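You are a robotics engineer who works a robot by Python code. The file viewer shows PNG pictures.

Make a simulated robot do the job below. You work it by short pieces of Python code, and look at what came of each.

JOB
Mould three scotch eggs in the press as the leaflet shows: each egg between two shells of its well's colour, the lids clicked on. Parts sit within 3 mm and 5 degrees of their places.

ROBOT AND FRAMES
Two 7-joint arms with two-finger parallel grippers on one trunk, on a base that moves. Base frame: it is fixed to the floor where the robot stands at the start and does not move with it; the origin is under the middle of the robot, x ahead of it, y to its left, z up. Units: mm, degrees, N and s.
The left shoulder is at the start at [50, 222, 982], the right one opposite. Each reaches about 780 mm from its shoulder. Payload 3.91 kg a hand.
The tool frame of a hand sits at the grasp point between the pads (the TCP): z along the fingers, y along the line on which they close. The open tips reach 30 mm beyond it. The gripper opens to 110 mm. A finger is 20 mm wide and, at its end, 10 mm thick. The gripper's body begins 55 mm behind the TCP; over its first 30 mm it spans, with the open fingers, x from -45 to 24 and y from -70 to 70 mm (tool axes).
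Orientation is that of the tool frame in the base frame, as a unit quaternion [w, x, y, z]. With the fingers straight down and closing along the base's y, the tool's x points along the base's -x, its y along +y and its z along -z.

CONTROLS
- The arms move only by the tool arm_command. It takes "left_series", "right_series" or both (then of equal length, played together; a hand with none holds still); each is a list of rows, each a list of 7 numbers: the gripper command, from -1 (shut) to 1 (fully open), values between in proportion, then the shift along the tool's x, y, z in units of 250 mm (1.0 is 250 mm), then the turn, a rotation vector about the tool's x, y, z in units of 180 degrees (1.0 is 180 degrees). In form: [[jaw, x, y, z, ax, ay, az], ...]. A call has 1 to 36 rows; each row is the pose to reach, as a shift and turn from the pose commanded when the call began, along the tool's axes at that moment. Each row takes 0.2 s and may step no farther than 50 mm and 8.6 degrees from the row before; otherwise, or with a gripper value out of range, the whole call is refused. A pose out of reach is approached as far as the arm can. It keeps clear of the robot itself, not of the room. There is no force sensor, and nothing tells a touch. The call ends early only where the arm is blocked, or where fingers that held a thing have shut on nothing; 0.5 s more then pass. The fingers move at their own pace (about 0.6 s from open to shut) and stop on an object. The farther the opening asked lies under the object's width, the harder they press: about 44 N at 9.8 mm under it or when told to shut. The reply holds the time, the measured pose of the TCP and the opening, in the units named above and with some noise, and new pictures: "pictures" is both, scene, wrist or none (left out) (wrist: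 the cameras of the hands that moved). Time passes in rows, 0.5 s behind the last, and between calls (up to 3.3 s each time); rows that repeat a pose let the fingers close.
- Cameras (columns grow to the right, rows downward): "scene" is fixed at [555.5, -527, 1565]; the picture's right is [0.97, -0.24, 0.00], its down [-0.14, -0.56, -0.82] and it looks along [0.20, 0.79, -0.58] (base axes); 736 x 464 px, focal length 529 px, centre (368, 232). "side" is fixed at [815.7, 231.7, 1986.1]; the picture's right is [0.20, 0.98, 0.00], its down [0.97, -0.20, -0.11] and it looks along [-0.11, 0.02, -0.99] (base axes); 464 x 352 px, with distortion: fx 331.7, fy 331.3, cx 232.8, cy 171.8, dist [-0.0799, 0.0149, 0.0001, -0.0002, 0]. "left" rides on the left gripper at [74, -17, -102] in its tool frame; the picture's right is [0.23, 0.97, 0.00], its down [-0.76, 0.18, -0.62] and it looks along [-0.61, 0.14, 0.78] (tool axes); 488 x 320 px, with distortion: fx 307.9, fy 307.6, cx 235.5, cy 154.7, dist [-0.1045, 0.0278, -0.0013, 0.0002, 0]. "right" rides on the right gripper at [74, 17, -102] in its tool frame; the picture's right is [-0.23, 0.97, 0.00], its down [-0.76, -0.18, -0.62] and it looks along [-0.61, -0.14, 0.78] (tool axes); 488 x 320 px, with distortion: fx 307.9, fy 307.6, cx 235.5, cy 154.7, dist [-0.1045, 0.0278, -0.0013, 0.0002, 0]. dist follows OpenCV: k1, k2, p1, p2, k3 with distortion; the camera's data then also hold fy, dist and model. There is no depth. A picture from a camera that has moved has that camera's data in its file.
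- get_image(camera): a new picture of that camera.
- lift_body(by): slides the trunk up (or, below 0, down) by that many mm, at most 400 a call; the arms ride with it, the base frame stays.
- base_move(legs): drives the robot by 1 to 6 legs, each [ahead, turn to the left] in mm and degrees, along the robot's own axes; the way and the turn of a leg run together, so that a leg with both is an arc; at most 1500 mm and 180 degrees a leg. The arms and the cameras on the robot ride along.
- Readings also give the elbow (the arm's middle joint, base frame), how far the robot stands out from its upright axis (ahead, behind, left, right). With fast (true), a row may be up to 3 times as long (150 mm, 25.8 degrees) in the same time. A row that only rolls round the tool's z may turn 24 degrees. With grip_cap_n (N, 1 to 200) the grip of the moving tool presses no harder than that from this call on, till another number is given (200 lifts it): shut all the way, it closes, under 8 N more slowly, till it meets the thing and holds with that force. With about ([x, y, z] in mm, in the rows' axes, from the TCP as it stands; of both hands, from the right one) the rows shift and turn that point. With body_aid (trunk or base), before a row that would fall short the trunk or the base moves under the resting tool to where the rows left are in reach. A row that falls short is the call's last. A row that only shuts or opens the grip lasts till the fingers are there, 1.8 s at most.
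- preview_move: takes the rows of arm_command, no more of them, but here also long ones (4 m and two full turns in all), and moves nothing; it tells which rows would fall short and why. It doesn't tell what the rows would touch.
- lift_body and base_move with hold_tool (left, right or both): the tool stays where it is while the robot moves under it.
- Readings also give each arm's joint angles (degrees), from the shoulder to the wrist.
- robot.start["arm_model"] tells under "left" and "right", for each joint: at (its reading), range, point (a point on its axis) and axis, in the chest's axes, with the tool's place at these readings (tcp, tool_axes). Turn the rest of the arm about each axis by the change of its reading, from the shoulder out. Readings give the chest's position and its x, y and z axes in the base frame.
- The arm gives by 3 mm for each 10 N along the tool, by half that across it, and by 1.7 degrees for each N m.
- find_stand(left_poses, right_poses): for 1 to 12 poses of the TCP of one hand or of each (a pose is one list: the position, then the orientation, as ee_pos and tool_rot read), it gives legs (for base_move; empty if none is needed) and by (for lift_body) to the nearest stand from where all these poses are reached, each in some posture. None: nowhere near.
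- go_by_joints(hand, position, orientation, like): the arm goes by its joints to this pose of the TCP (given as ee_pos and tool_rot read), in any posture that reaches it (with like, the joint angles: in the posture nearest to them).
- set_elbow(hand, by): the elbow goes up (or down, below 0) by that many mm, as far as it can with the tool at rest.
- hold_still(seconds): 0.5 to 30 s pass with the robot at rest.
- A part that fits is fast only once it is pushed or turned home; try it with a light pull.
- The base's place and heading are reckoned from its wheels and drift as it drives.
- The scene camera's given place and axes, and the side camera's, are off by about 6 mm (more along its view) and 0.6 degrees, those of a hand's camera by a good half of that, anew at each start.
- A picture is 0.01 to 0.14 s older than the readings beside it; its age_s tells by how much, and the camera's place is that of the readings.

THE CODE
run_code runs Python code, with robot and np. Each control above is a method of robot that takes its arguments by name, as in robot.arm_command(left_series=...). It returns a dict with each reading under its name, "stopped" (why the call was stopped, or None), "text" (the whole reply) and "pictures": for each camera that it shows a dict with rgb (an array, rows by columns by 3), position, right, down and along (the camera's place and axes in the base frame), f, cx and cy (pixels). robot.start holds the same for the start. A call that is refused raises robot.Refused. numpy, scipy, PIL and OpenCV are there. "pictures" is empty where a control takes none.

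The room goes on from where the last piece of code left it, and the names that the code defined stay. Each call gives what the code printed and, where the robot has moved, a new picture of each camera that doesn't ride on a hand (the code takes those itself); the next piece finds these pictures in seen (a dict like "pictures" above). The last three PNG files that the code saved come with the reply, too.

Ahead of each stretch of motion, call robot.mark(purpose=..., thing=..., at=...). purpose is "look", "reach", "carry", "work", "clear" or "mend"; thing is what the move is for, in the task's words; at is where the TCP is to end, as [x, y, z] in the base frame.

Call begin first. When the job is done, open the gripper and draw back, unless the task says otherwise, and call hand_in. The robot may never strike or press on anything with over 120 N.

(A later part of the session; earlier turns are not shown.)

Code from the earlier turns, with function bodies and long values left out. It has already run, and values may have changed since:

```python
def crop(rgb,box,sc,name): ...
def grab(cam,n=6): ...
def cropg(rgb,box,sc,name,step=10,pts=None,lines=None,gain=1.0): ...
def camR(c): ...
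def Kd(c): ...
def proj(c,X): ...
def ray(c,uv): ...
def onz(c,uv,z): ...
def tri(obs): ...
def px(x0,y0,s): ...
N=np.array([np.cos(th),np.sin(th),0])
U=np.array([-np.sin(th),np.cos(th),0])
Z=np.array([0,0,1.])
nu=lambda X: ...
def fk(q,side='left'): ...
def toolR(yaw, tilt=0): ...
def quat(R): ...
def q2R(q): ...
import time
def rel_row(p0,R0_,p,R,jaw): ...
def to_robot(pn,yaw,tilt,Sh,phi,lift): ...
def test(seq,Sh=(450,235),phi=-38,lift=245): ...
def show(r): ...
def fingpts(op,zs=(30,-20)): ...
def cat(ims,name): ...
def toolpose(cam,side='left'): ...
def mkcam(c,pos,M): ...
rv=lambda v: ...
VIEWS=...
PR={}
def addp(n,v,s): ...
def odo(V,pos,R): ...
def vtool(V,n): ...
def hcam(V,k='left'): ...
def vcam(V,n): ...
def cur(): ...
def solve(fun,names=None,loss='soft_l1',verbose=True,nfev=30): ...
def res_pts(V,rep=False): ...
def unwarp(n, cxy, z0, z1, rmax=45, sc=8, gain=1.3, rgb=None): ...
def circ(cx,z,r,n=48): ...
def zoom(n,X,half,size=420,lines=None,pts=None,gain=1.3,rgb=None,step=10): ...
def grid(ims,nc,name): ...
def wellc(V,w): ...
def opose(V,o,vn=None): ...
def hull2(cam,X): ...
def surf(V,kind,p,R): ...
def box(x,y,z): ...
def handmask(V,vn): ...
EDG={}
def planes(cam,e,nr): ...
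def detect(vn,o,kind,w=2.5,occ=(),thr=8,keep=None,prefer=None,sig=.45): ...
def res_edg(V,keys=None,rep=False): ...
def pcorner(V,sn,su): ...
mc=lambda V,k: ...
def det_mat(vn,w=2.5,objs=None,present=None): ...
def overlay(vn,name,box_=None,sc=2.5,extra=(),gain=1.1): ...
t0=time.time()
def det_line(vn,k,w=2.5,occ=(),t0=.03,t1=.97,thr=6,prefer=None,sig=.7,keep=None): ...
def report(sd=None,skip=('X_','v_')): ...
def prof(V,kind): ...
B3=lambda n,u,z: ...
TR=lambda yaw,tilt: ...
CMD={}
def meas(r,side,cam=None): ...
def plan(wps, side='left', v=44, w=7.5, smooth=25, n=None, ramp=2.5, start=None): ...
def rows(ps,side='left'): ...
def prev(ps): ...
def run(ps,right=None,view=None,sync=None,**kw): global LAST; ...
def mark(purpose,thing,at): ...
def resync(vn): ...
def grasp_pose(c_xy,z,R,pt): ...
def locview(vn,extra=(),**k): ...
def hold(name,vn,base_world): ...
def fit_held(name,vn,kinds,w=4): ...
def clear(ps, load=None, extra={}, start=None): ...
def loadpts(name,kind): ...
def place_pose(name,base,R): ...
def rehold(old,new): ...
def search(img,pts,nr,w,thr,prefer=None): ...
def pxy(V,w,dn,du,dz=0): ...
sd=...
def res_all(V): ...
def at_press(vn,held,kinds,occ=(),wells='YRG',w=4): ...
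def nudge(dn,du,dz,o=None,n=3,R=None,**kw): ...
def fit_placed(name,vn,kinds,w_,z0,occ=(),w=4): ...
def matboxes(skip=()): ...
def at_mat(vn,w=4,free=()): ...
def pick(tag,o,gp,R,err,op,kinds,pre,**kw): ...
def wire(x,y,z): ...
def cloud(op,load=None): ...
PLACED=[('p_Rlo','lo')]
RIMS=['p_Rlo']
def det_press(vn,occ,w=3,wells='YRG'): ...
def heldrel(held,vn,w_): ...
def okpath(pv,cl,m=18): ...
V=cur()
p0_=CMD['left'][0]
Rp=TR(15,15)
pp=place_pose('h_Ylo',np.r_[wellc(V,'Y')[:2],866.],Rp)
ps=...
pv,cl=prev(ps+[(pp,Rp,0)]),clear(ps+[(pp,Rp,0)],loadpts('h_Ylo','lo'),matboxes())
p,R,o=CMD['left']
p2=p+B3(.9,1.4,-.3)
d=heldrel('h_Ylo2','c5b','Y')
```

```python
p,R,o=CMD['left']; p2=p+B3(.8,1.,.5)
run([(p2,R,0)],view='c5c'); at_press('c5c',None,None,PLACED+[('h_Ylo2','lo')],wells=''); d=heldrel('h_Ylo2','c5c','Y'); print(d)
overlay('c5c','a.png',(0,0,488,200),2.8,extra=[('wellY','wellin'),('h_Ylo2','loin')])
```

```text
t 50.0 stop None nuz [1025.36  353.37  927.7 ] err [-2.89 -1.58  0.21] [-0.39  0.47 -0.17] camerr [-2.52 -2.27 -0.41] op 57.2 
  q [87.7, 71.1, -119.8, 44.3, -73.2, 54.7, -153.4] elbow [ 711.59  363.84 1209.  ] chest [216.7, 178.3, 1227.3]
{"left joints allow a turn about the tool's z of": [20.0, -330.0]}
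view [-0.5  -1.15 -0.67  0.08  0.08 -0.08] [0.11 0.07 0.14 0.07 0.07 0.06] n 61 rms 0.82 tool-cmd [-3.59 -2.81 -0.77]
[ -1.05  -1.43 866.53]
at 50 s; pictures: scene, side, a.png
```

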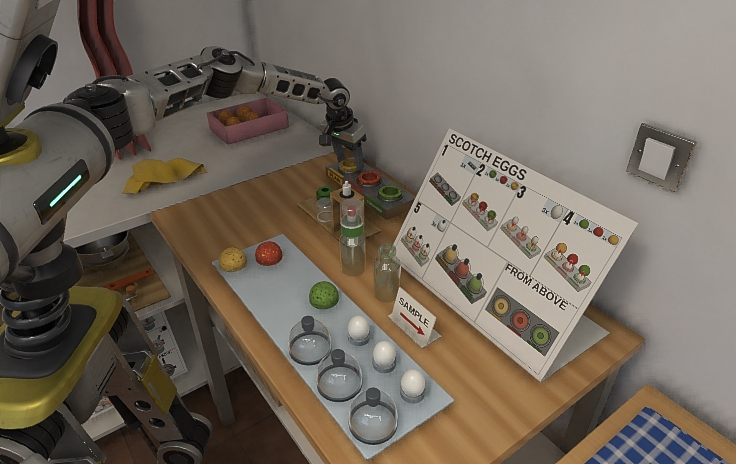

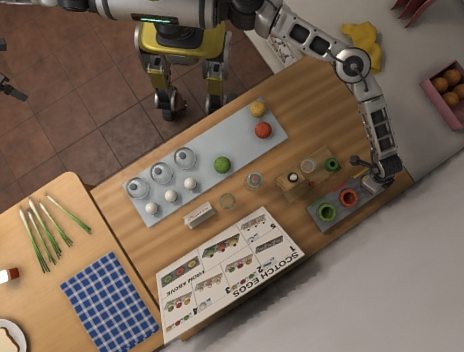

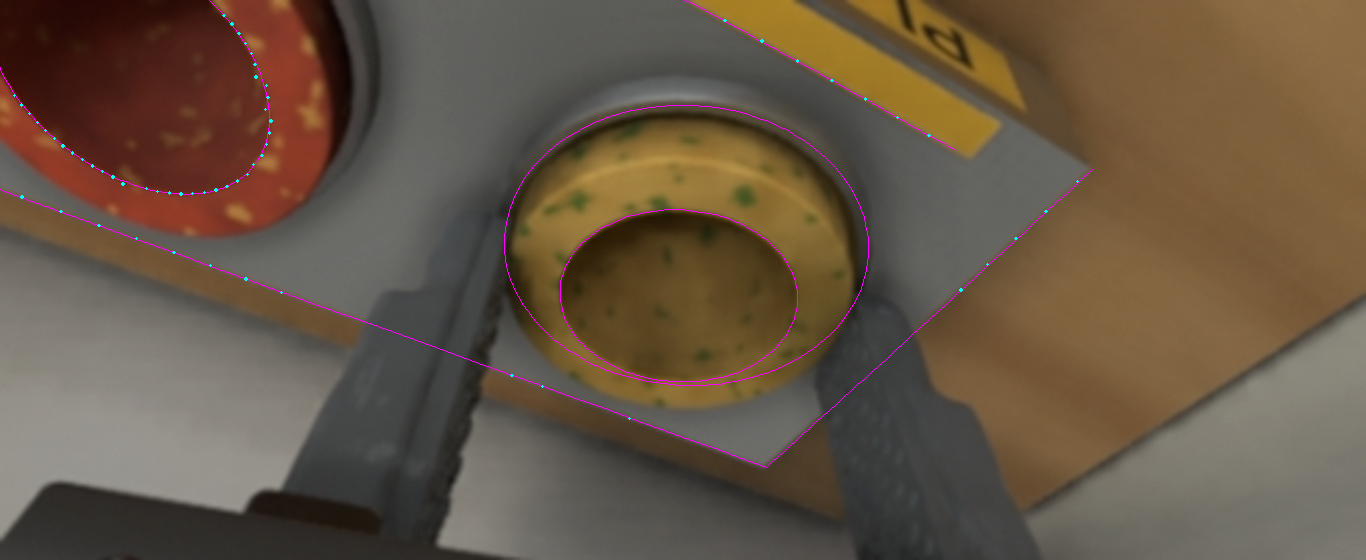

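```python
p,R,o=CMD['left']
mark('clear','yellow lower shell',p+Z*60)
run([(p,R,70)],view='c6')
addp('p_Ylo',np.r_[wellc(cur(),'Y')[:2],864.5,0,0],[3,3,4,5,5]); PLACED.append(('p_Ylo','lo'))
at_press('c6',None,None,occ=PLACED,wells=''); fit_placed('p_Ylo','c6',['lo','loin'],'Y',864.5)
overlay('c6','a.png',(0,0,488,200),2.8,extra=[('wellY','wellin')])
RIMS.append('p_Ylo')
def dropview(vn):
    for k in [k for k in EDG if k[0]==vn]: EDG.pop(k)
    PR.pop('v_'+vn,None); OLDV[vn]=VIEWS.pop(vn)
OLDV={}
for vn in('c5b','c5c','a6','b5'): dropview(vn)
t0=time.time(); sd=solve(res_all,nfev=6); report(sd); print(time.time()-t0)
V=cur()
for k in PR:
    if k.startswith('v_'): print(k,V[k])
```

```text
t 50.7 stop None nuz [1026.88  356.1   927.  ] err [-1.37  1.15 -0.49] [-0.04 -0.04  0.34] camerr [ 0.11  0.29 -2.01] op 70.2 
  q [87.7, 71.3, -119.9, 44.4, -73.6, 54.0, -152.8] elbow [ 709.14  367.94 1212.9 ] chest [218.0, 176.6, 1226.6]
{"left joints allow a turn about the tool's z of": [20.0, -330.0]}
view [-0.44 -0.85 -0.17  0.05  0.07 -0.06] [0.11 0.07 0.14 0.07 0.07 0.06] n 54 rms 0.85 tool-cmd [-1.35  0.09 -1.42]
('c6', 'p_Ylo', 'lo') 38 mean 0.12 rms 0.38
('c6', 'p_Ylo', 'loin') 69 mean -0.08 rms 0.23
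p_Ylo rel. well [ -0.65  -1.3  -21.09] z 865.01 tilt [-0.27 -0.18] +- [0.18 0.19 0.17 0.18 0.18]
cost 1355.8 n 5512
sc [ -0.5  -13.1  -10.37   0.36  -0.35  -0.45] +- [1.45 0.93 1.06 0.04 0.08 0.07]
sd [ 1.92  1.6   3.25 -0.18 -0.61 -0.02] +- [3.03 2.91 1.01 0.15 0.15 0.09]
left [-2.08 -0.16  1.79 -0.22  0.01 -0.05] +- [0.22 0.23 0.37 0.05 0.05 0.04]
right [-1.52  0.88  1.8   0.14  0.06 -0.1 ] +- [0.41 0.41 0.47 0.12 0.12 0.11]
odo [ 3.59 -0.48  0.08] +- [0.64 0.82 0.08]
c_Rlo [618.48 -23.73] +- [0.28 0.34]
c_Glo [667.72  82.98] +- [0.27 0.36]
c_Ylo [694.43 -90.17] +- [0.28 0.32]
c_e1 [ 702.23 -147.05] +- [0.31 0.33]
c_e2 [ 702.46 -222.39] +- [0.4  0.41]
c_e3 [ 702.47 -297.6 ] +- [0.44 0.42]
c_k1 [ 618.83 -117.31] +- [0.31 0.33]
c_k2 [ 618.9  -210.27] +- [0.37 0.38]
c_k3 [ 618.93 -303.26] +- [0.42 0.4 ]
c_Yup [609.64 185.74] +- [0.32 0.43]
c_Rup [680.89 159.1 ] +- [0.3 0.4]
c_Gup [706.63 -23.45] +- [0.28 0.33]
zmat [865.29] +- [0.45]
s_lo [29.25 35.07 19.69  2.22 38.71] +- [0.03 0.22 0.02 0.05 0.12]
s_up [28.78 37.55  2.24  6.58] +- [0.05 0.22 0.35 0.34]
s_egg [18.82 24.98 26.61 -0.01] +- [0.07 0.24 0.43 0.02]
s_knob [10.66 72.85 17.53] +- [0.02 0.25 0.1 ]
s_lid [37.] +- [2.]
press [857.35 627.72 887.06  21.7 ] +- [0.33 0.31 0.46 0.07]
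s_press [ 88.18 136.16  48.04  48.38  31.5    4.54] +- [0.14 0.26 0.19 0.14 2.   0.17]
s_win [31.47] +- [0.07]
h_Rlo [  2.72   2.96 -58.17  -0.08  -0.16] +- [0.26 0.28 0.4  0.15 0.18]
h_Rlo2 [  2.56   3.03 -58.21  -0.     0.1 ] +- [0.26 0.29 0.41 0.15 0.17]
s_str [39.66 46.   26.95] +- [0.12 2.   3.  ]
p_Rlo [1030.19  266.57  864.89    0.54   -0.89] +- [0.34 0.31 0.45 0.12 0.13]
h_Glo [  1.88   3.99 -59.16   0.02   0.21] +- [0.22 0.32 0.41 0.15 0.18]
h_Glo2 [  1.95   3.94 -59.34  -0.15   0.06] +- [0.23 0.32 0.41 0.15 0.2 ]
p_Glo [1029.57  178.31  864.48    0.03   -0.53] +- [0.4  0.33 0.48 0.19 0.19]
h_Ylo [  0.48   4.15 -60.73   0.19   0.06] +- [0.21 0.33 0.41 0.15 0.2 ]
h_Ylo2 [  0.48   3.4  -60.38  -0.25  -0.08] +- [0.21 0.33 0.41 0.14 0.2 ]
p_Ylo [1028.68  353.57  864.73    0.1    -0.29] +- [0.38 0.38 0.48 0.19 0.2 ]
wells [array([1028.7 ,  354.35,  887.06]), array([1028.7 ,  266.17,  887.06]), array([1028.71,  178.  ,  887.06])]
27.398452043533325
v_l [-0.29 -0.25  0.6   0.06  0.01  0.07]
v_l1 [ 0.2   0.14  0.28  0.13 -0.1  -0.07]
v_r [ 0.08  0.03  0.09  0.01 -0.02  0.  ]
v_l2 [ 0.31  0.82  0.28  0.04 -0.03  0.06]
v_r2 [ 0.42 -0.38 -0.08 -0.02  0.03 -0.05]
v_a1 [-0.1   0.71 -0.39  0.07 -0.01  0.09]
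v_a2 [ 0.34 -0.09  0.31 -0.01  0.11 -0.  ]
v_a3 [ 0. -0. -0. -0. -0. -0.]
v_a4 [0.26 0.08 0.12 0.04 0.07 0.02]
v_a5 [ 0.99  0.3  -0.59 -0.06  0.01 -0.02]
v_a8 [-0.1  -0.23 -0.54 -0.09 -0.02  0.04]
v_b1 [-0.73  0.35  0.03  0.08  0.02  0.06]
v_b2 [-0.19  0.18  0.28 -0.03 -0.01  0.01]
v_b3 [ 0. -0. -0. -0. -0. -0.]
v_b4 [-1.23  0.02  0.22 -0.12  0.04  0.1 ]
v_b6 [ 0.04 -0.01  0.25 -0.   -0.03 -0.07]
v_c1 [ 0.02  0.3   0.12  0.01  0.01 -0.1 ]
v_c2 [ 0.74 -0.49 -0.63 -0.04 -0.07 -0.12]
v_c3 [ 0. -0. -0. -0.  0.  0.]
v_c4 [-0.76 -0.94  0.56  0.    0.   -0.01]
v_c5 [ 0.51  0.03 -0.2   0.03 -0.01  0.  ]
v_c6 [ 0.01 -0.12 -0.2   0.03  0.   -0.02]
at 51 s; pictures: scene, side, a.png
```

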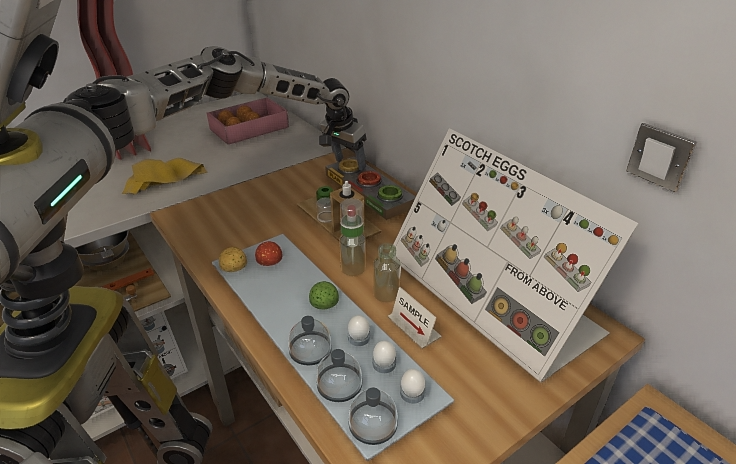

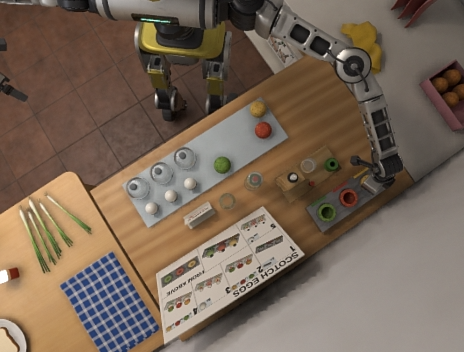

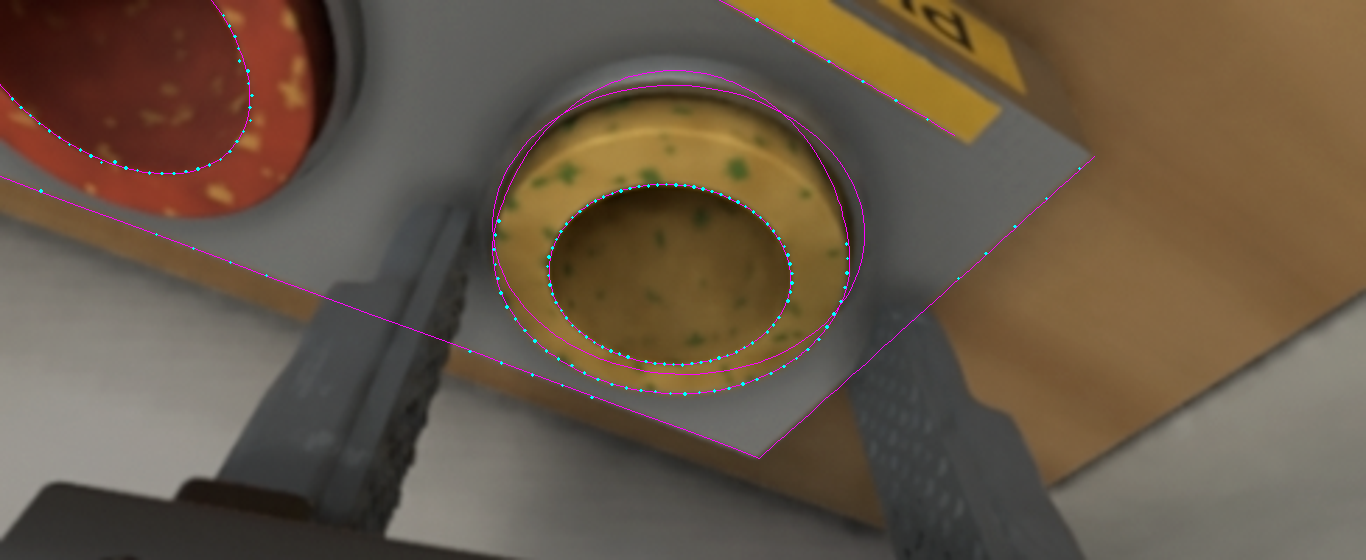

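```python
V=cur(); p,R0_,o=CMD['left']
def eggz(V): return V['zmat'][0]+V['s_egg'][2]
R=TR(5,15); gp=grasp_pose(V['c_e1'],eggz(V)+4.5,R,(1,0,30)); hov=gp-R[:,2]*35
ps=plan([(p+Z*40,R0_,70),(B3(985,330,990),R0_,66),(B3(800,235,1010),TR(12,15),58),(B3(700,80,1010),TR(9,15),52),(hov+Z*40+U*25,R,52),(hov,R,52)],v=44,smooth=20,ramp=3)
pv,cl=prev(ps+[(gp,R,52)]),clear(ps+[(gp,R,52)],None,matboxes(['c_e1'])); print(len(ps),pv,cl); okpath(pv,cl)
mark('reach','first egg',gp)
run(ps,view='d1',grip_cap_n=8); err=at_mat('d1'); overlay('d1','a.png'); crop(VIEWS['d1'][0]['rgb'],(0,0,488,245),2.8,'b.png')
```

```text
20 None {'stand': (37, 9), 'pump': (51, 9), 'bottle': (42, 12), 'clearcap': (54, 6), 'wall': (31, 1), 'c_Gup': (54, 21), 'c_e2': (10, 21), 'c_k1': (25, 20), 'c_k2': (31, 20)}
t 55.1 stop None nuz [ 687.12 -147.34  960.2 ] err [0.69 1.09 0.76] [0.14 0.14 0.38] camerr [0.17 0.25 1.07] op 51.2 
  q [94.6, 19.9, -111.8, 93.8, -100.2, 77.1, -58.6] elbow [ 722.27  104.84 1243.1 ] chest [217.8, 178.0, 1228.1]
{"left joints allow a turn about the tool's z of": [110.0, -250.0]}
view [-1.27  0.32  0.07 -0.01 -0.02 -0.1 ] n 221 rms 1.12 tool-cmd [-0.63  1.44  0.98] [0.05 0.16 0.23]
at 55 s; pictures: scene, side, a.png, b.png
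```

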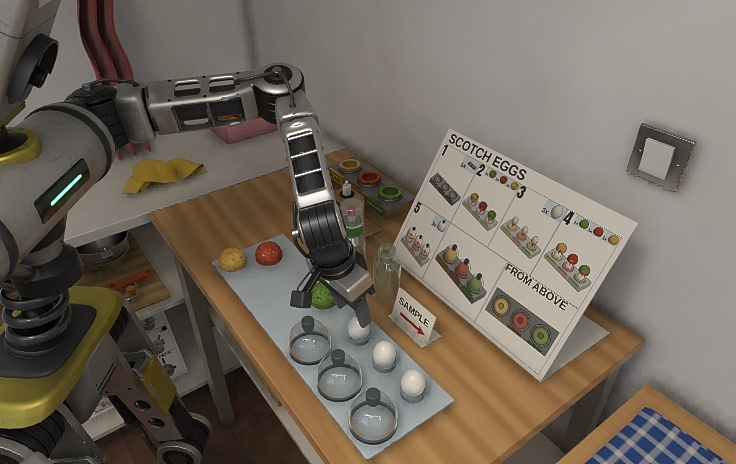

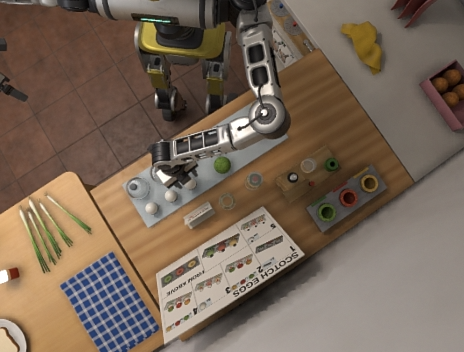

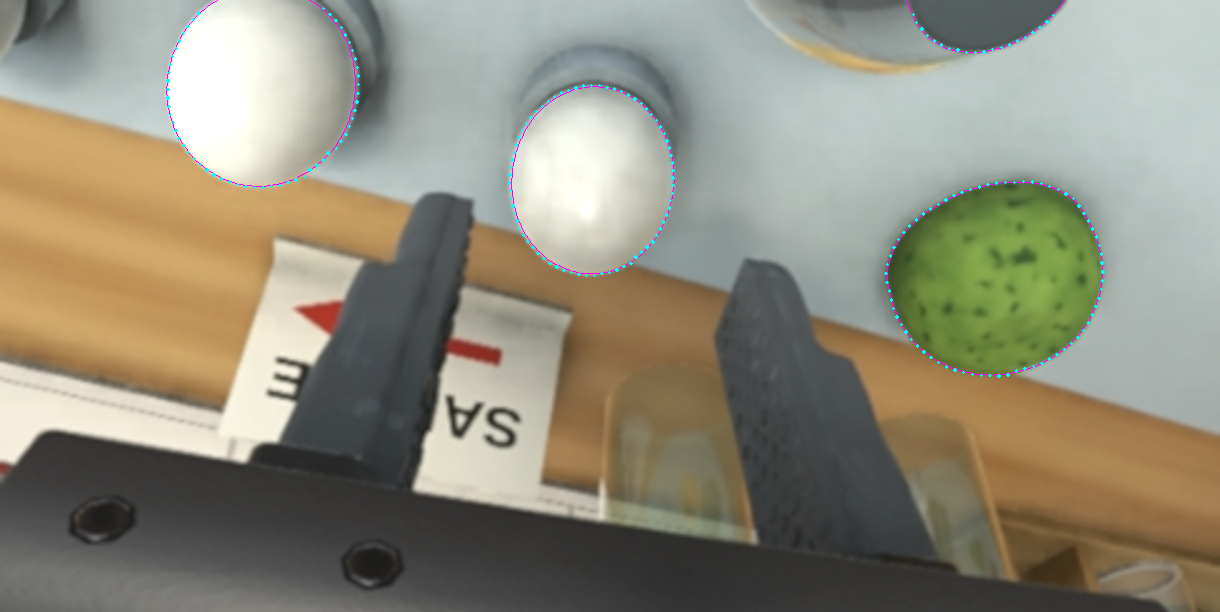

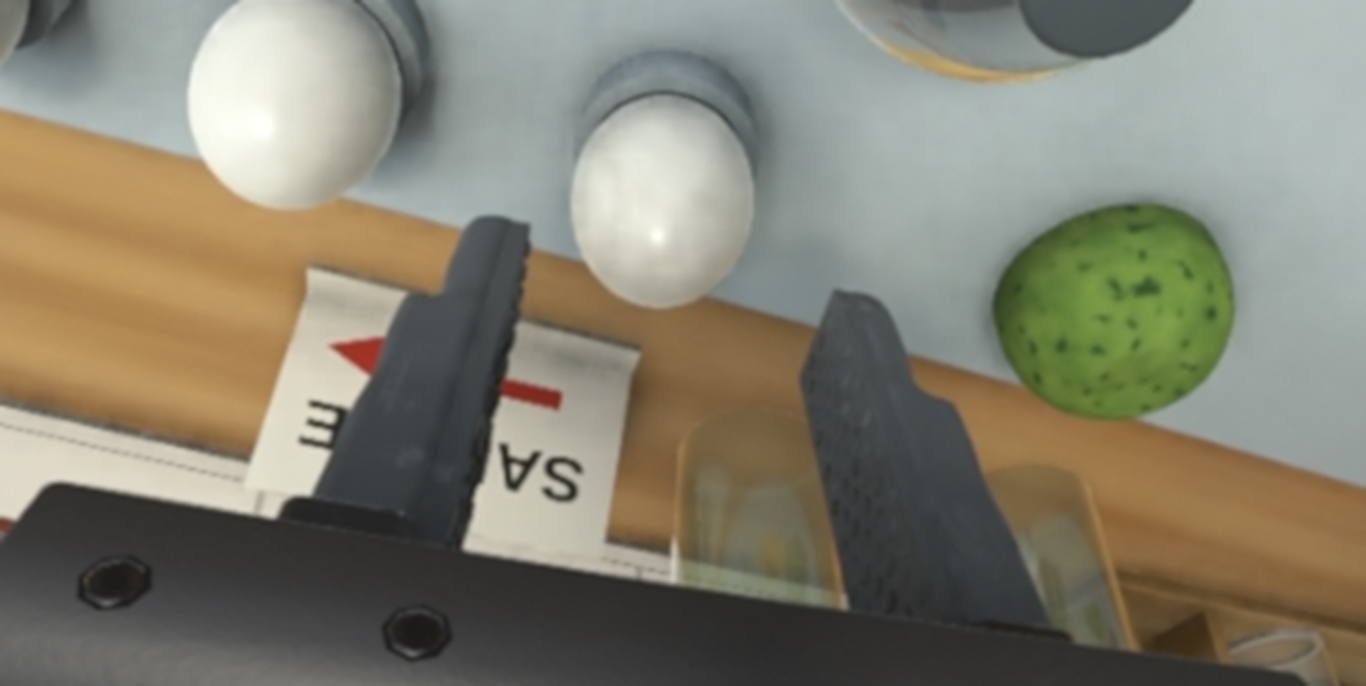

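```python
def subsolve(names,views,nfev=8):
    objs=[n for n in names if n[:2] in('c_','p_','h_')]; kinds=[n[2:] for n in names if n.startswith('s_')]
    ks=[k for k in EDG if k[0] in views or k[1] in objs or k[2] in kinds]
    sd=solve(lambda V:res_edg(V,ks),list(names)+['v_'+v for v in views],nfev=nfev); report(sd)
PR['s_egg'][2][3]=.06
subsolve(['s_egg','c_e1','c_e2','c_e3','c_Gup'],['d1'])
V=cur(); res_edg(V,[k for k in EDG if k[2]=='egg'],True)
err=vtool(V,'d1')[0]-CMD['left'][0]; print(nu(err))
gp=grasp_pose(V['c_e1'],eggz(V)+3.5,R,(1,0,30))
print(nu(gp))
```

```text
cost 177.1 n 759
c_e1 [ 702.22 -147.13] +- [0.05 0.06]
c_e2 [ 702.41 -221.65] +- [0.11 0.1 ]
c_e3 [ 702.52 -297.58] +- [0.17 0.2 ]
c_Gup [706.61 -23.47] +- [0.04 0.04]
s_egg [18.93 25.   27.04  0.02] +- [0.03 0.12 0.26 0.01]
wells [array([1028.7 ,  354.35,  887.06]), array([1028.7 ,  266.17,  887.06]), array([1028.71,  178.  ,  887.06])]
('sc', 'c_e1', 'egg') 21 mean 0.13 rms 0.43
('sc', 'c_e2', 'egg') 22 mean 0.06 rms 0.42
('sc', 'c_e3', 'egg') 26 mean 0.15 rms 0.30
('sd', 'c_e1', 'egg') 14 mean 0.19 rms 0.30
('sd', 'c_e2', 'egg') 16 mean -0.03 rms 0.77
('sd', 'c_e3', 'egg') 15 mean 0.07 rms 0.57
('l1', 'c_e1', 'egg') 18 mean 0.18 rms 0.40
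('r2', 'c_e1', 'egg') 16 mean 0.42 rms 0.76
('r2', 'c_e2', 'egg') 19 mean 0.35 rms 0.63
('r2', 'c_e3', 'egg') 18 mean 0.45 rms 0.73
('a1', 'c_e1', 'egg') 22 mean -0.01 rms 0.55
('c1', 'c_e1', 'egg') 19 mean -0.11 rms 0.16
('c2', 'c_e1', 'egg') 27 mean -0.02 rms 0.16
('d1', 'c_e1', 'egg') 72 mean -0.03 rms 0.17
('d1', 'c_e2', 'egg') 57 mean -0.03 rms 0.28
[-0.36  1.66  0.52]
[ 695.45 -147.72  925.06]
at 55 s; pictures: none, as the robot has not moved
```

```python
pick('d','c_e1',gp,R,err,50,['egg'],44)
```

```text
t 56.3 stop None nuz [ 694.23 -147.59  925.2 ] err [-1.4   0.97  0.4 ] [0.04 0.12 0.26] camerr [1.   0.28 0.17] op 51.2 
  q [90.7, 19.1, -113.7, 90.1, -103.2, 73.7, -59.5] elbow [ 721.18  103.44 1223.4 ] chest [217.8, 178.0, 1228.1]
{"left joints allow a turn about the tool's z of": [110.0, -240.0]}
view [-0.54  0.03 -0.03 -0.02 -0.15 -0.04] n 231 rms 1.17 tool-cmd [-0.69  0.85  0.25] [0.02 0.03 0.23]
residual (tool axes) [ 0.49  0.06 -0.12]
t 57.7 stop None nuz [ 694.42 -147.66  925.2 ] err [-1.67  0.91  0.39] [0.04 0.12 0.26] camerr [0.65 0.15 0.13] op 35.7 
  q [90.7, 19.2, -113.6, 90.1, -103.2, 73.7, -59.5] elbow [ 721.18  103.44 1223.4 ] chest [217.8, 178.0, 1228.1]
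{"left joints allow a turn about the tool's z of": [110.0, -240.0]}
('d3', 'h_e1', 'egg') 49 mean -0.01 rms 0.61
h_e1 [  5.32   2.59 -60.95  -3.58   3.66] +- [0.27 0.25 0.4  0.79 1.11] base [ 701.48 -147.6   864.13] axis tilt n,u (deg) [4.71 1.97]
at 58 s; pictures: scene, side, a.png
```

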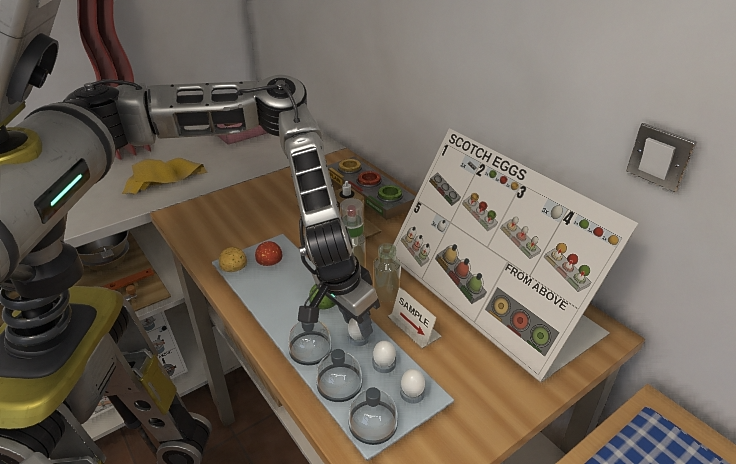

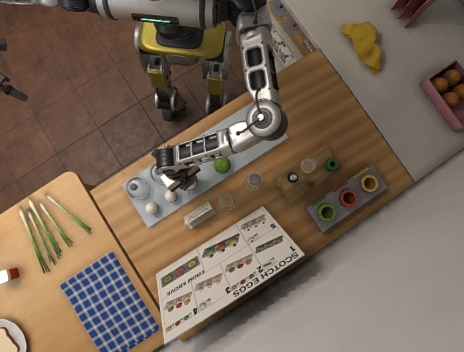

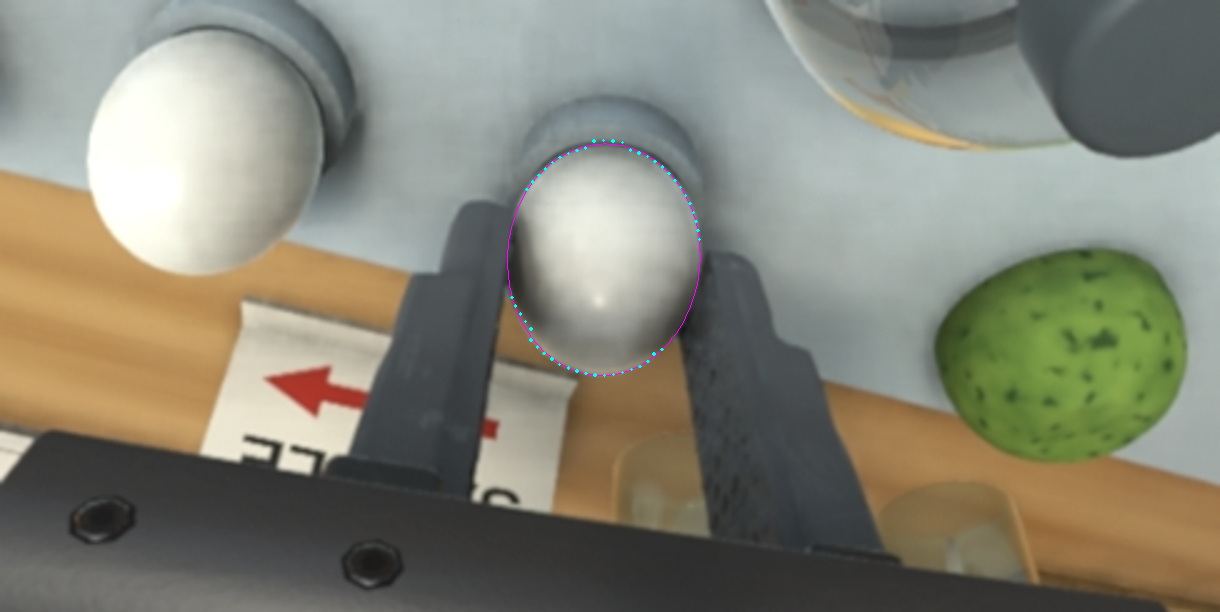

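```python
V=cur()
ims=[]
for vn in('d2','d3'):
    cam=vcam(V,'d2'); h=hull2(cam,surf(V,'egg',*opose(V,'c_e1')))
    ims.append(cropg(VIEWS[vn][0]['rgb'],(190,30,295,165),6.5,None,lines=[np.r_[h,h[:1]]]))
cat(ims,'a.png')
```

```text
at 58 s; pictures: a.png
```

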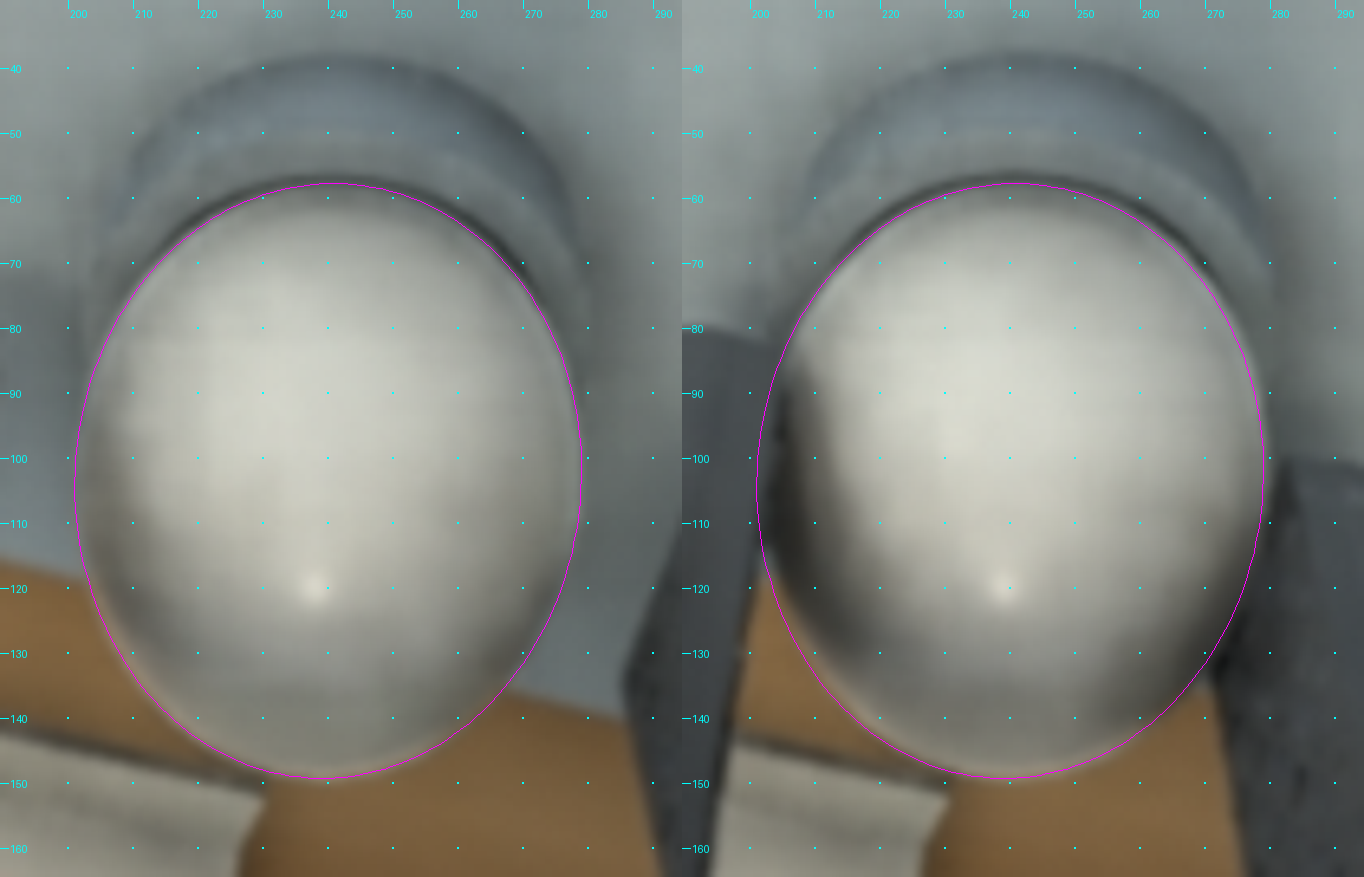

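```python
PR['h_e1'][0][:]=PR['h_e1'][1]; PR['h_e1'][2][:]=[.5,.5,.5,.15,.15]; fit_held('h_e1','d3',['egg'],w=1.5)
V=cur(); p0_=CMD['left'][0]
def rimc(V,w): p,Rr=opose(V,'p_'+w+'lo'); return p+Rr[:,2]*V['s_lo'][1]
Rp=TR(15,15); pp=place_pose('h_e1',rimc(V,'Y')+Z*(2-V['s_egg'][2]),Rp); print(nu(pp))
ps=plan([(p0_+Z*75,R,0),(B3(705,75,1025),TR(9,15),0),(B3(815,245,1030),TR(12,15),0),(pp+Z*75-N*15-U*8,Rp,0),(pp+Z*30,Rp,0)],v=42,smooth=20,ramp=3.5)
pv,cl=prev(ps+[(pp,Rp,0)]),clear(ps+[(pp,Rp,0)],loadpts('h_e1','egg'),matboxes()); print(len(ps),pv,cl); okpath(pv,cl)
mark('carry','first egg',pp)
run(ps,view='d4')
rehold('h_e1','h_e1b'); at_press('d4','h_e1b',['egg'],PLACED,wells='')
def eggrel(h,vn,w): V=cur(); p,Rr=opose(V,h,vn); return nu(p+Rr[:,2]*V['s_egg'][2]-rimc(V,w))
print(eggrel('h_e1','d4','Y'),eggrel('h_e1b','d4','Y'))
overlay('d4','b.png',(0,0,488,200),2.8,extra=[('h_e1','egg')])
```

```text
('d3', 'h_e1', 'egg') 47 mean -0.04 rms 0.65
h_e1 [  5.88   3.31 -59.4   -0.07   0.03] +- [0.13 0.12 0.17 0.15 0.15] base [ 702.26 -147.14  865.67] axis tilt n,u (deg) [0.06 0.06]
[1021.9   351.61  934.15]
22 None {'stand': (42, 13), 'pump': (46, 13), 'bottle': (34, 10), 'sample': (58, 1), 'clearcap': (56, 15), 'wall': (37, 23), 'c_Gup': (51, 6), 'c_e2': (5, 1), 'c_k1': (26, 1), 'c_k2': (32, 1)}
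t 62.4 stop None nuz [1019.1  353.6  962.5] err [-2.79  1.99 -1.65] [-0.25  0.4  -0.16] camerr [-1.02  2.17 -2.33] op 35.7 
  q [96.5, 75.6, -120.5, 51.6, -80.9, 59.5, -149.1] elbow [ 698.9   382.24 1231.7 ] chest [216.0, 177.7, 1229.1]
{"left joints allow a turn about the tool's z of": [20.0, -320.0]}
('d4', 'h_e1b', 'egg') 49 mean 0.02 rms 0.35
h_e1b [  5.57   2.53 -60.65  -3.23   2.44] +- [0.25 0.24 0.41 0.73 1.04] base [1025.66  354.87  901.47] axis tilt n,u (deg) [3.35 2.77]
view [ 0.52 -0.45 -0.04  0.01 -0.05  0.02] [0.1  0.11 0.14 0.07 0.07 0.06] n 94 rms 0.48 tool-cmd [-1.59  1.47 -2.03]
held rel. well Y [-2.67 -0.1  14.39] z 901.44 tilt [3.3  2.78]
[-1.85  1.46 29.92] [-0.91  1.99 28.6 ]
at 62 s; pictures: scene, side, b.png
```

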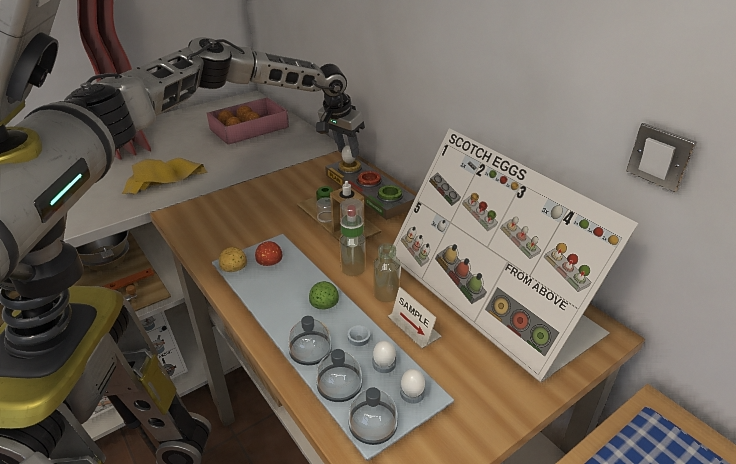

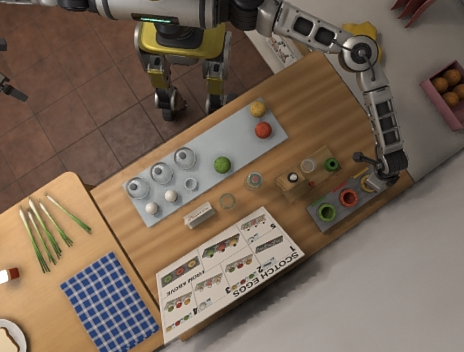

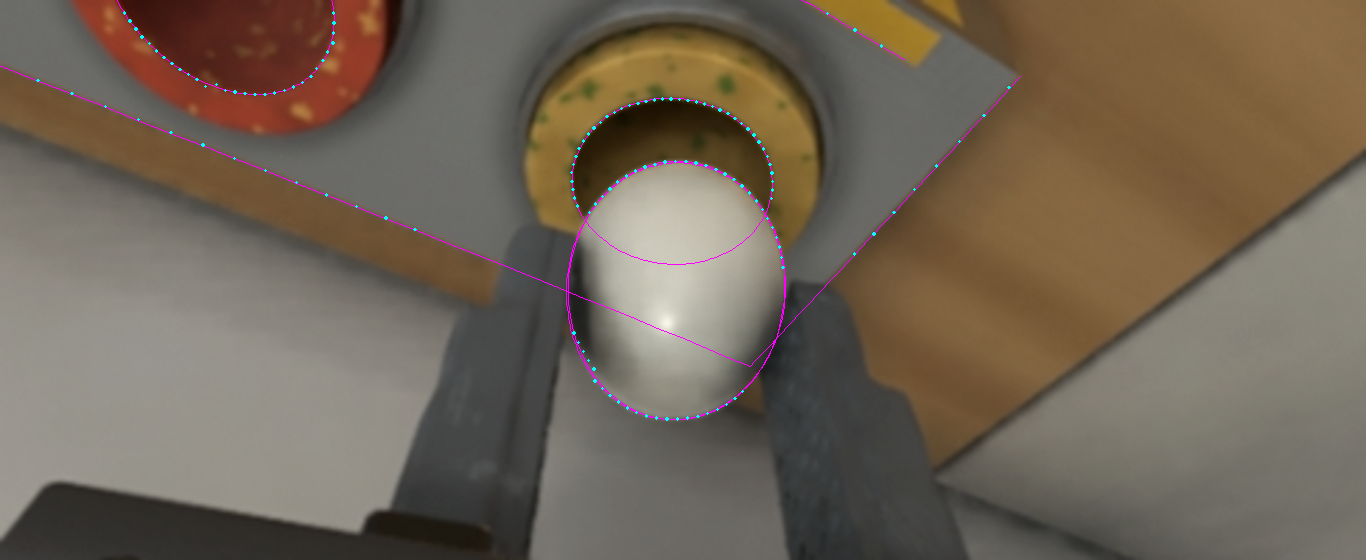

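```python
nudge(1.7,-1.0,-22,n=4,view='d5')
at_press('d5',None,None,PLACED+[('h_e1','egg')],wells=''); d=eggrel('h_e1','d5','Y'); print(d)
overlay('d5','a.png',(0,0,488,200),2.8,extra=[('h_e1','egg')])
assert np.hypot(d[0],d[1])<2.5
nudge(-d[0],-d[1],2.2-d[2],n=2,view='d6')
at_press('d6',None,None,PLACED+[('h_e1','egg')],wells=''); d=eggrel('h_e1','d6','Y'); print(d)
overlay('d6','b.png',(0,0,488,200),2.8,extra=[('h_e1','egg')])
```

```text
t 63.6 stop None nuz [1023.08  350.08  941.3 ] err [-0.51 -0.53 -0.85] [-0.25  0.4  -0.16] camerr [-0.78 -0.05 -1.93] op 35.7 
  q [91.5, 73.3, -120.3, 48.5, -77.3, 56.1, -150.4] elbow [ 705.97  374.59 1220.9 ] chest [216.1, 177.6, 1229.1]
{"left joints allow a turn about the tool's z of": [20.0, -320.0]}
view [-0.15  0.49 -0.58  0.08  0.01  0.02] [0.09 0.08 0.12 0.06 0.07 0.06] n 78 rms 0.44 tool-cmd [-0.61  0.22 -1.97]
[ 0.83 -0.75  7.98]
t 64.2 stop None nuz [1021.99  351.92  934.9 ] err [-0.78  0.56 -1.47] [-0.25  0.4  -0.16] camerr [ 0.22  0.51 -0.91] op 35.7 
  q [90.5, 73.1, -120.3, 48.3, -76.7, 55.3, -150.5] elbow [ 704.59  374.38 1216.8 ] chest [216.1, 177.7, 1229.1]
{"left joints allow a turn about the tool's z of": [20.0, -320.0]}
view [ 0.04 -0.71 -0.04  0.02  0.    0.05] [0.11 0.08 0.13 0.07 0.07 0.06] n 69 rms 0.45 tool-cmd [-0.5  -0.13 -1.22]
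[ 0.1  -0.39  2.95]
at 64 s; pictures: scene, side, a.png, b.png
```

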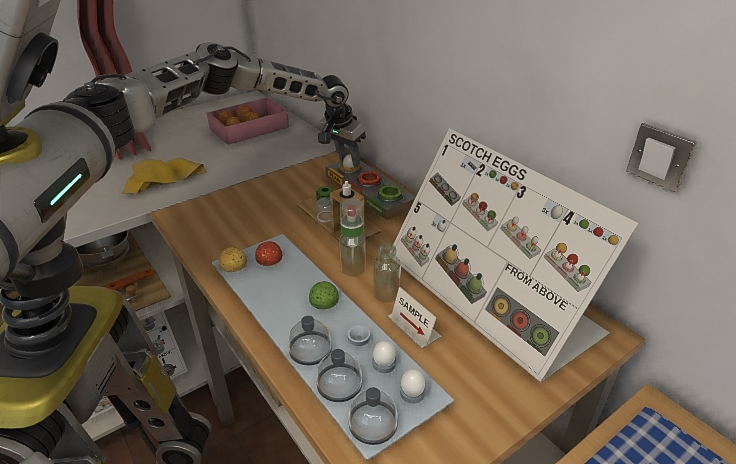

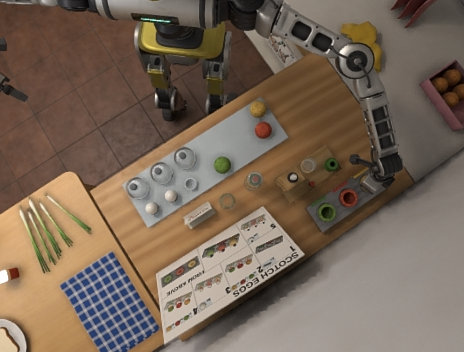

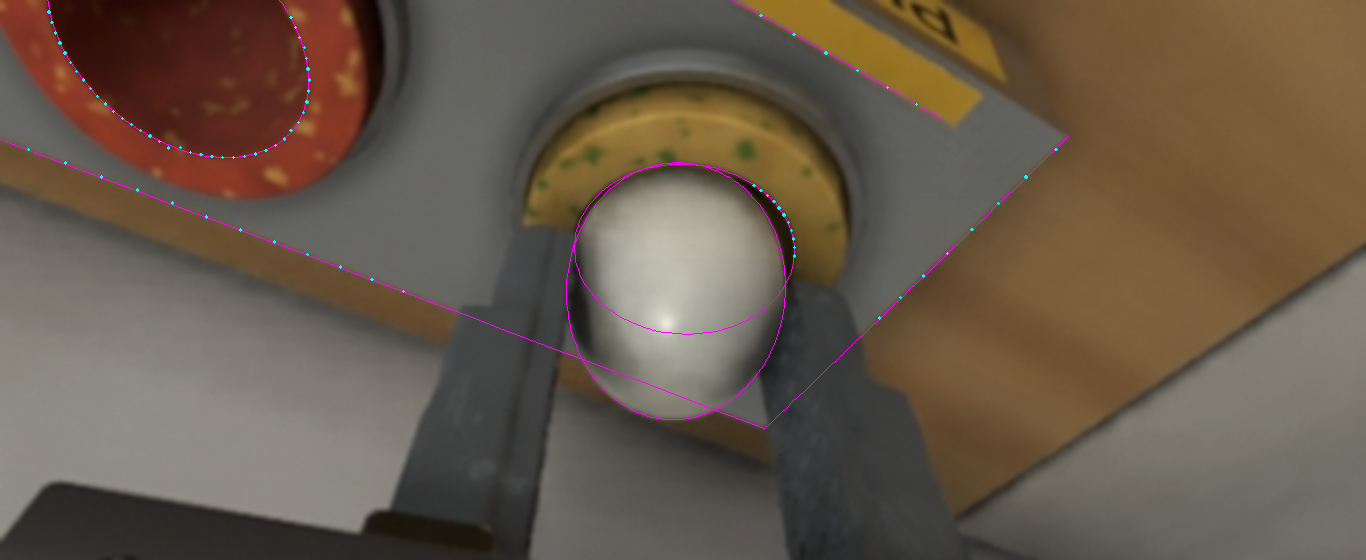

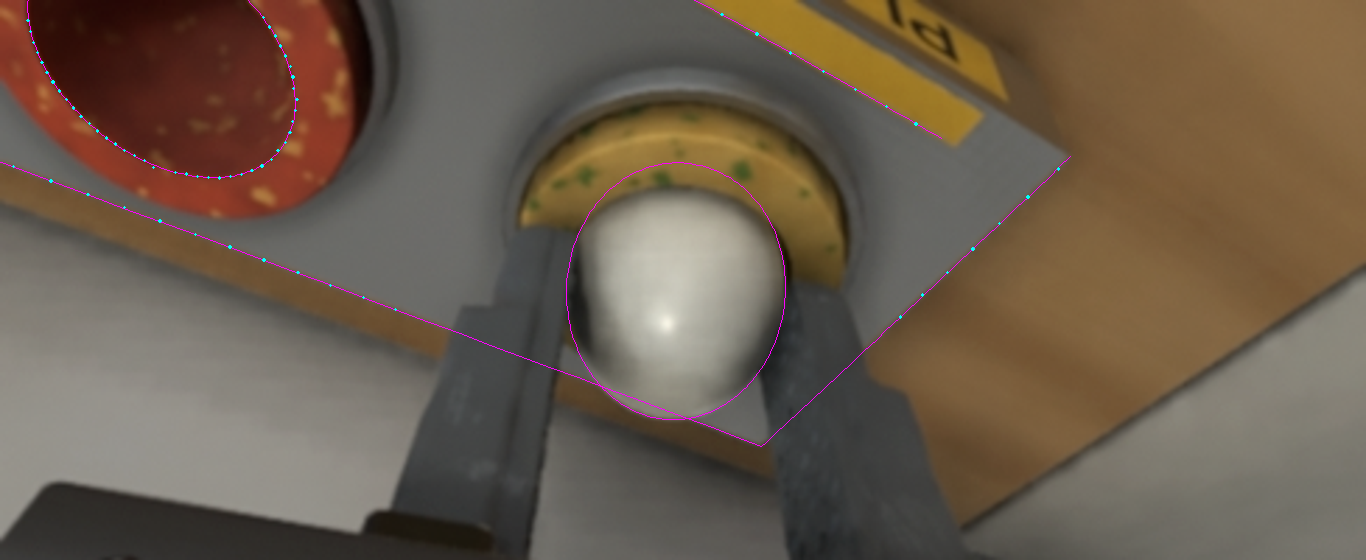

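```python
p,R,o=CMD['left']; mark('clear','first egg',p+Z*60)
run([(p-Z*.6,R,50)],view='d7')
def fit_egg(name,vn,w_):
    V=cur()
    if name not in PR: addp(name,np.r_[rimc(V,w_)-Z*V['s_egg'][2],0,0],[4,4,4,8,8])
    for ww in(4,2):
        V=cur(); cam=vcam(V,vn); p,Rr=opose(V,name); up=proj(cam,p+Z*35)-proj(cam,p); up/=np.linalg.norm(up)
        detect(vn,name,'egg',ww,keep=lambda pts,nr:nr@up>.05,thr=4)
        ks=[k for k in EDG if k[1]==name]
        def f(V):
            p,Rr=opose(V,name); return np.r_[res_edg(V,ks),(p+Rr[:,2]*V['s_egg'][2]-rimc(V,w_))[:2]/.4]
        sd=solve(f,[name],verbose=False)
    V=cur(); res_edg(V,ks,True); print(name,'centre rel. rim',eggrel(name,vn,w_),'tilt',np.degrees(nu(opose(V,name)[1][:,2])[:2]),'+-',sd[name])
V=cur(); addp('p_eY',np.r_[rimc(V,'Y')-Z*V['s_egg'][2],0,0],[4,4,4,8,8]); PLACED.append(('p_eY','egg')); RIMS.remove('p_Ylo')
at_press('d7',None,None,PLACED,wells=''); fit_egg('p_eY','d7','Y')
overlay('d7','a.png',(0,0,488,200),2.8)
```

```text
t 64.9 stop None nuz [1020.65  351.8   935.2 ] err [-2.11  0.45 -0.57] [-0.44  0.22 -0.08] camerr [-0.59  0.56 -2.7 ] op 49.9 
  q [90.3, 73.1, -120.3, 48.3, -76.6, 55.1, -150.5] elbow [ 704.59  374.38 1216.8 ] chest [216.1, 177.6, 1229.1]
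{"left joints allow a turn about the tool's z of": [20.0, -320.0]}
view [ 0.71 -0.32 -0.12  0.1   0.04  0.  ] [0.11 0.08 0.13 0.07 0.07 0.06] n 68 rms 0.50 tool-cmd [-0.81 -0.06 -1.76]
('d7', 'p_eY', 'egg') 34 mean 0.01 rms 0.18
p_eY centre rel. rim [ 0.31 -0.37  0.3 ] tilt [ 1.16 -0.33] +- [1.05 1.06 0.28 1.87 1.89]
at 65 s; pictures: scene, side, a.png
```

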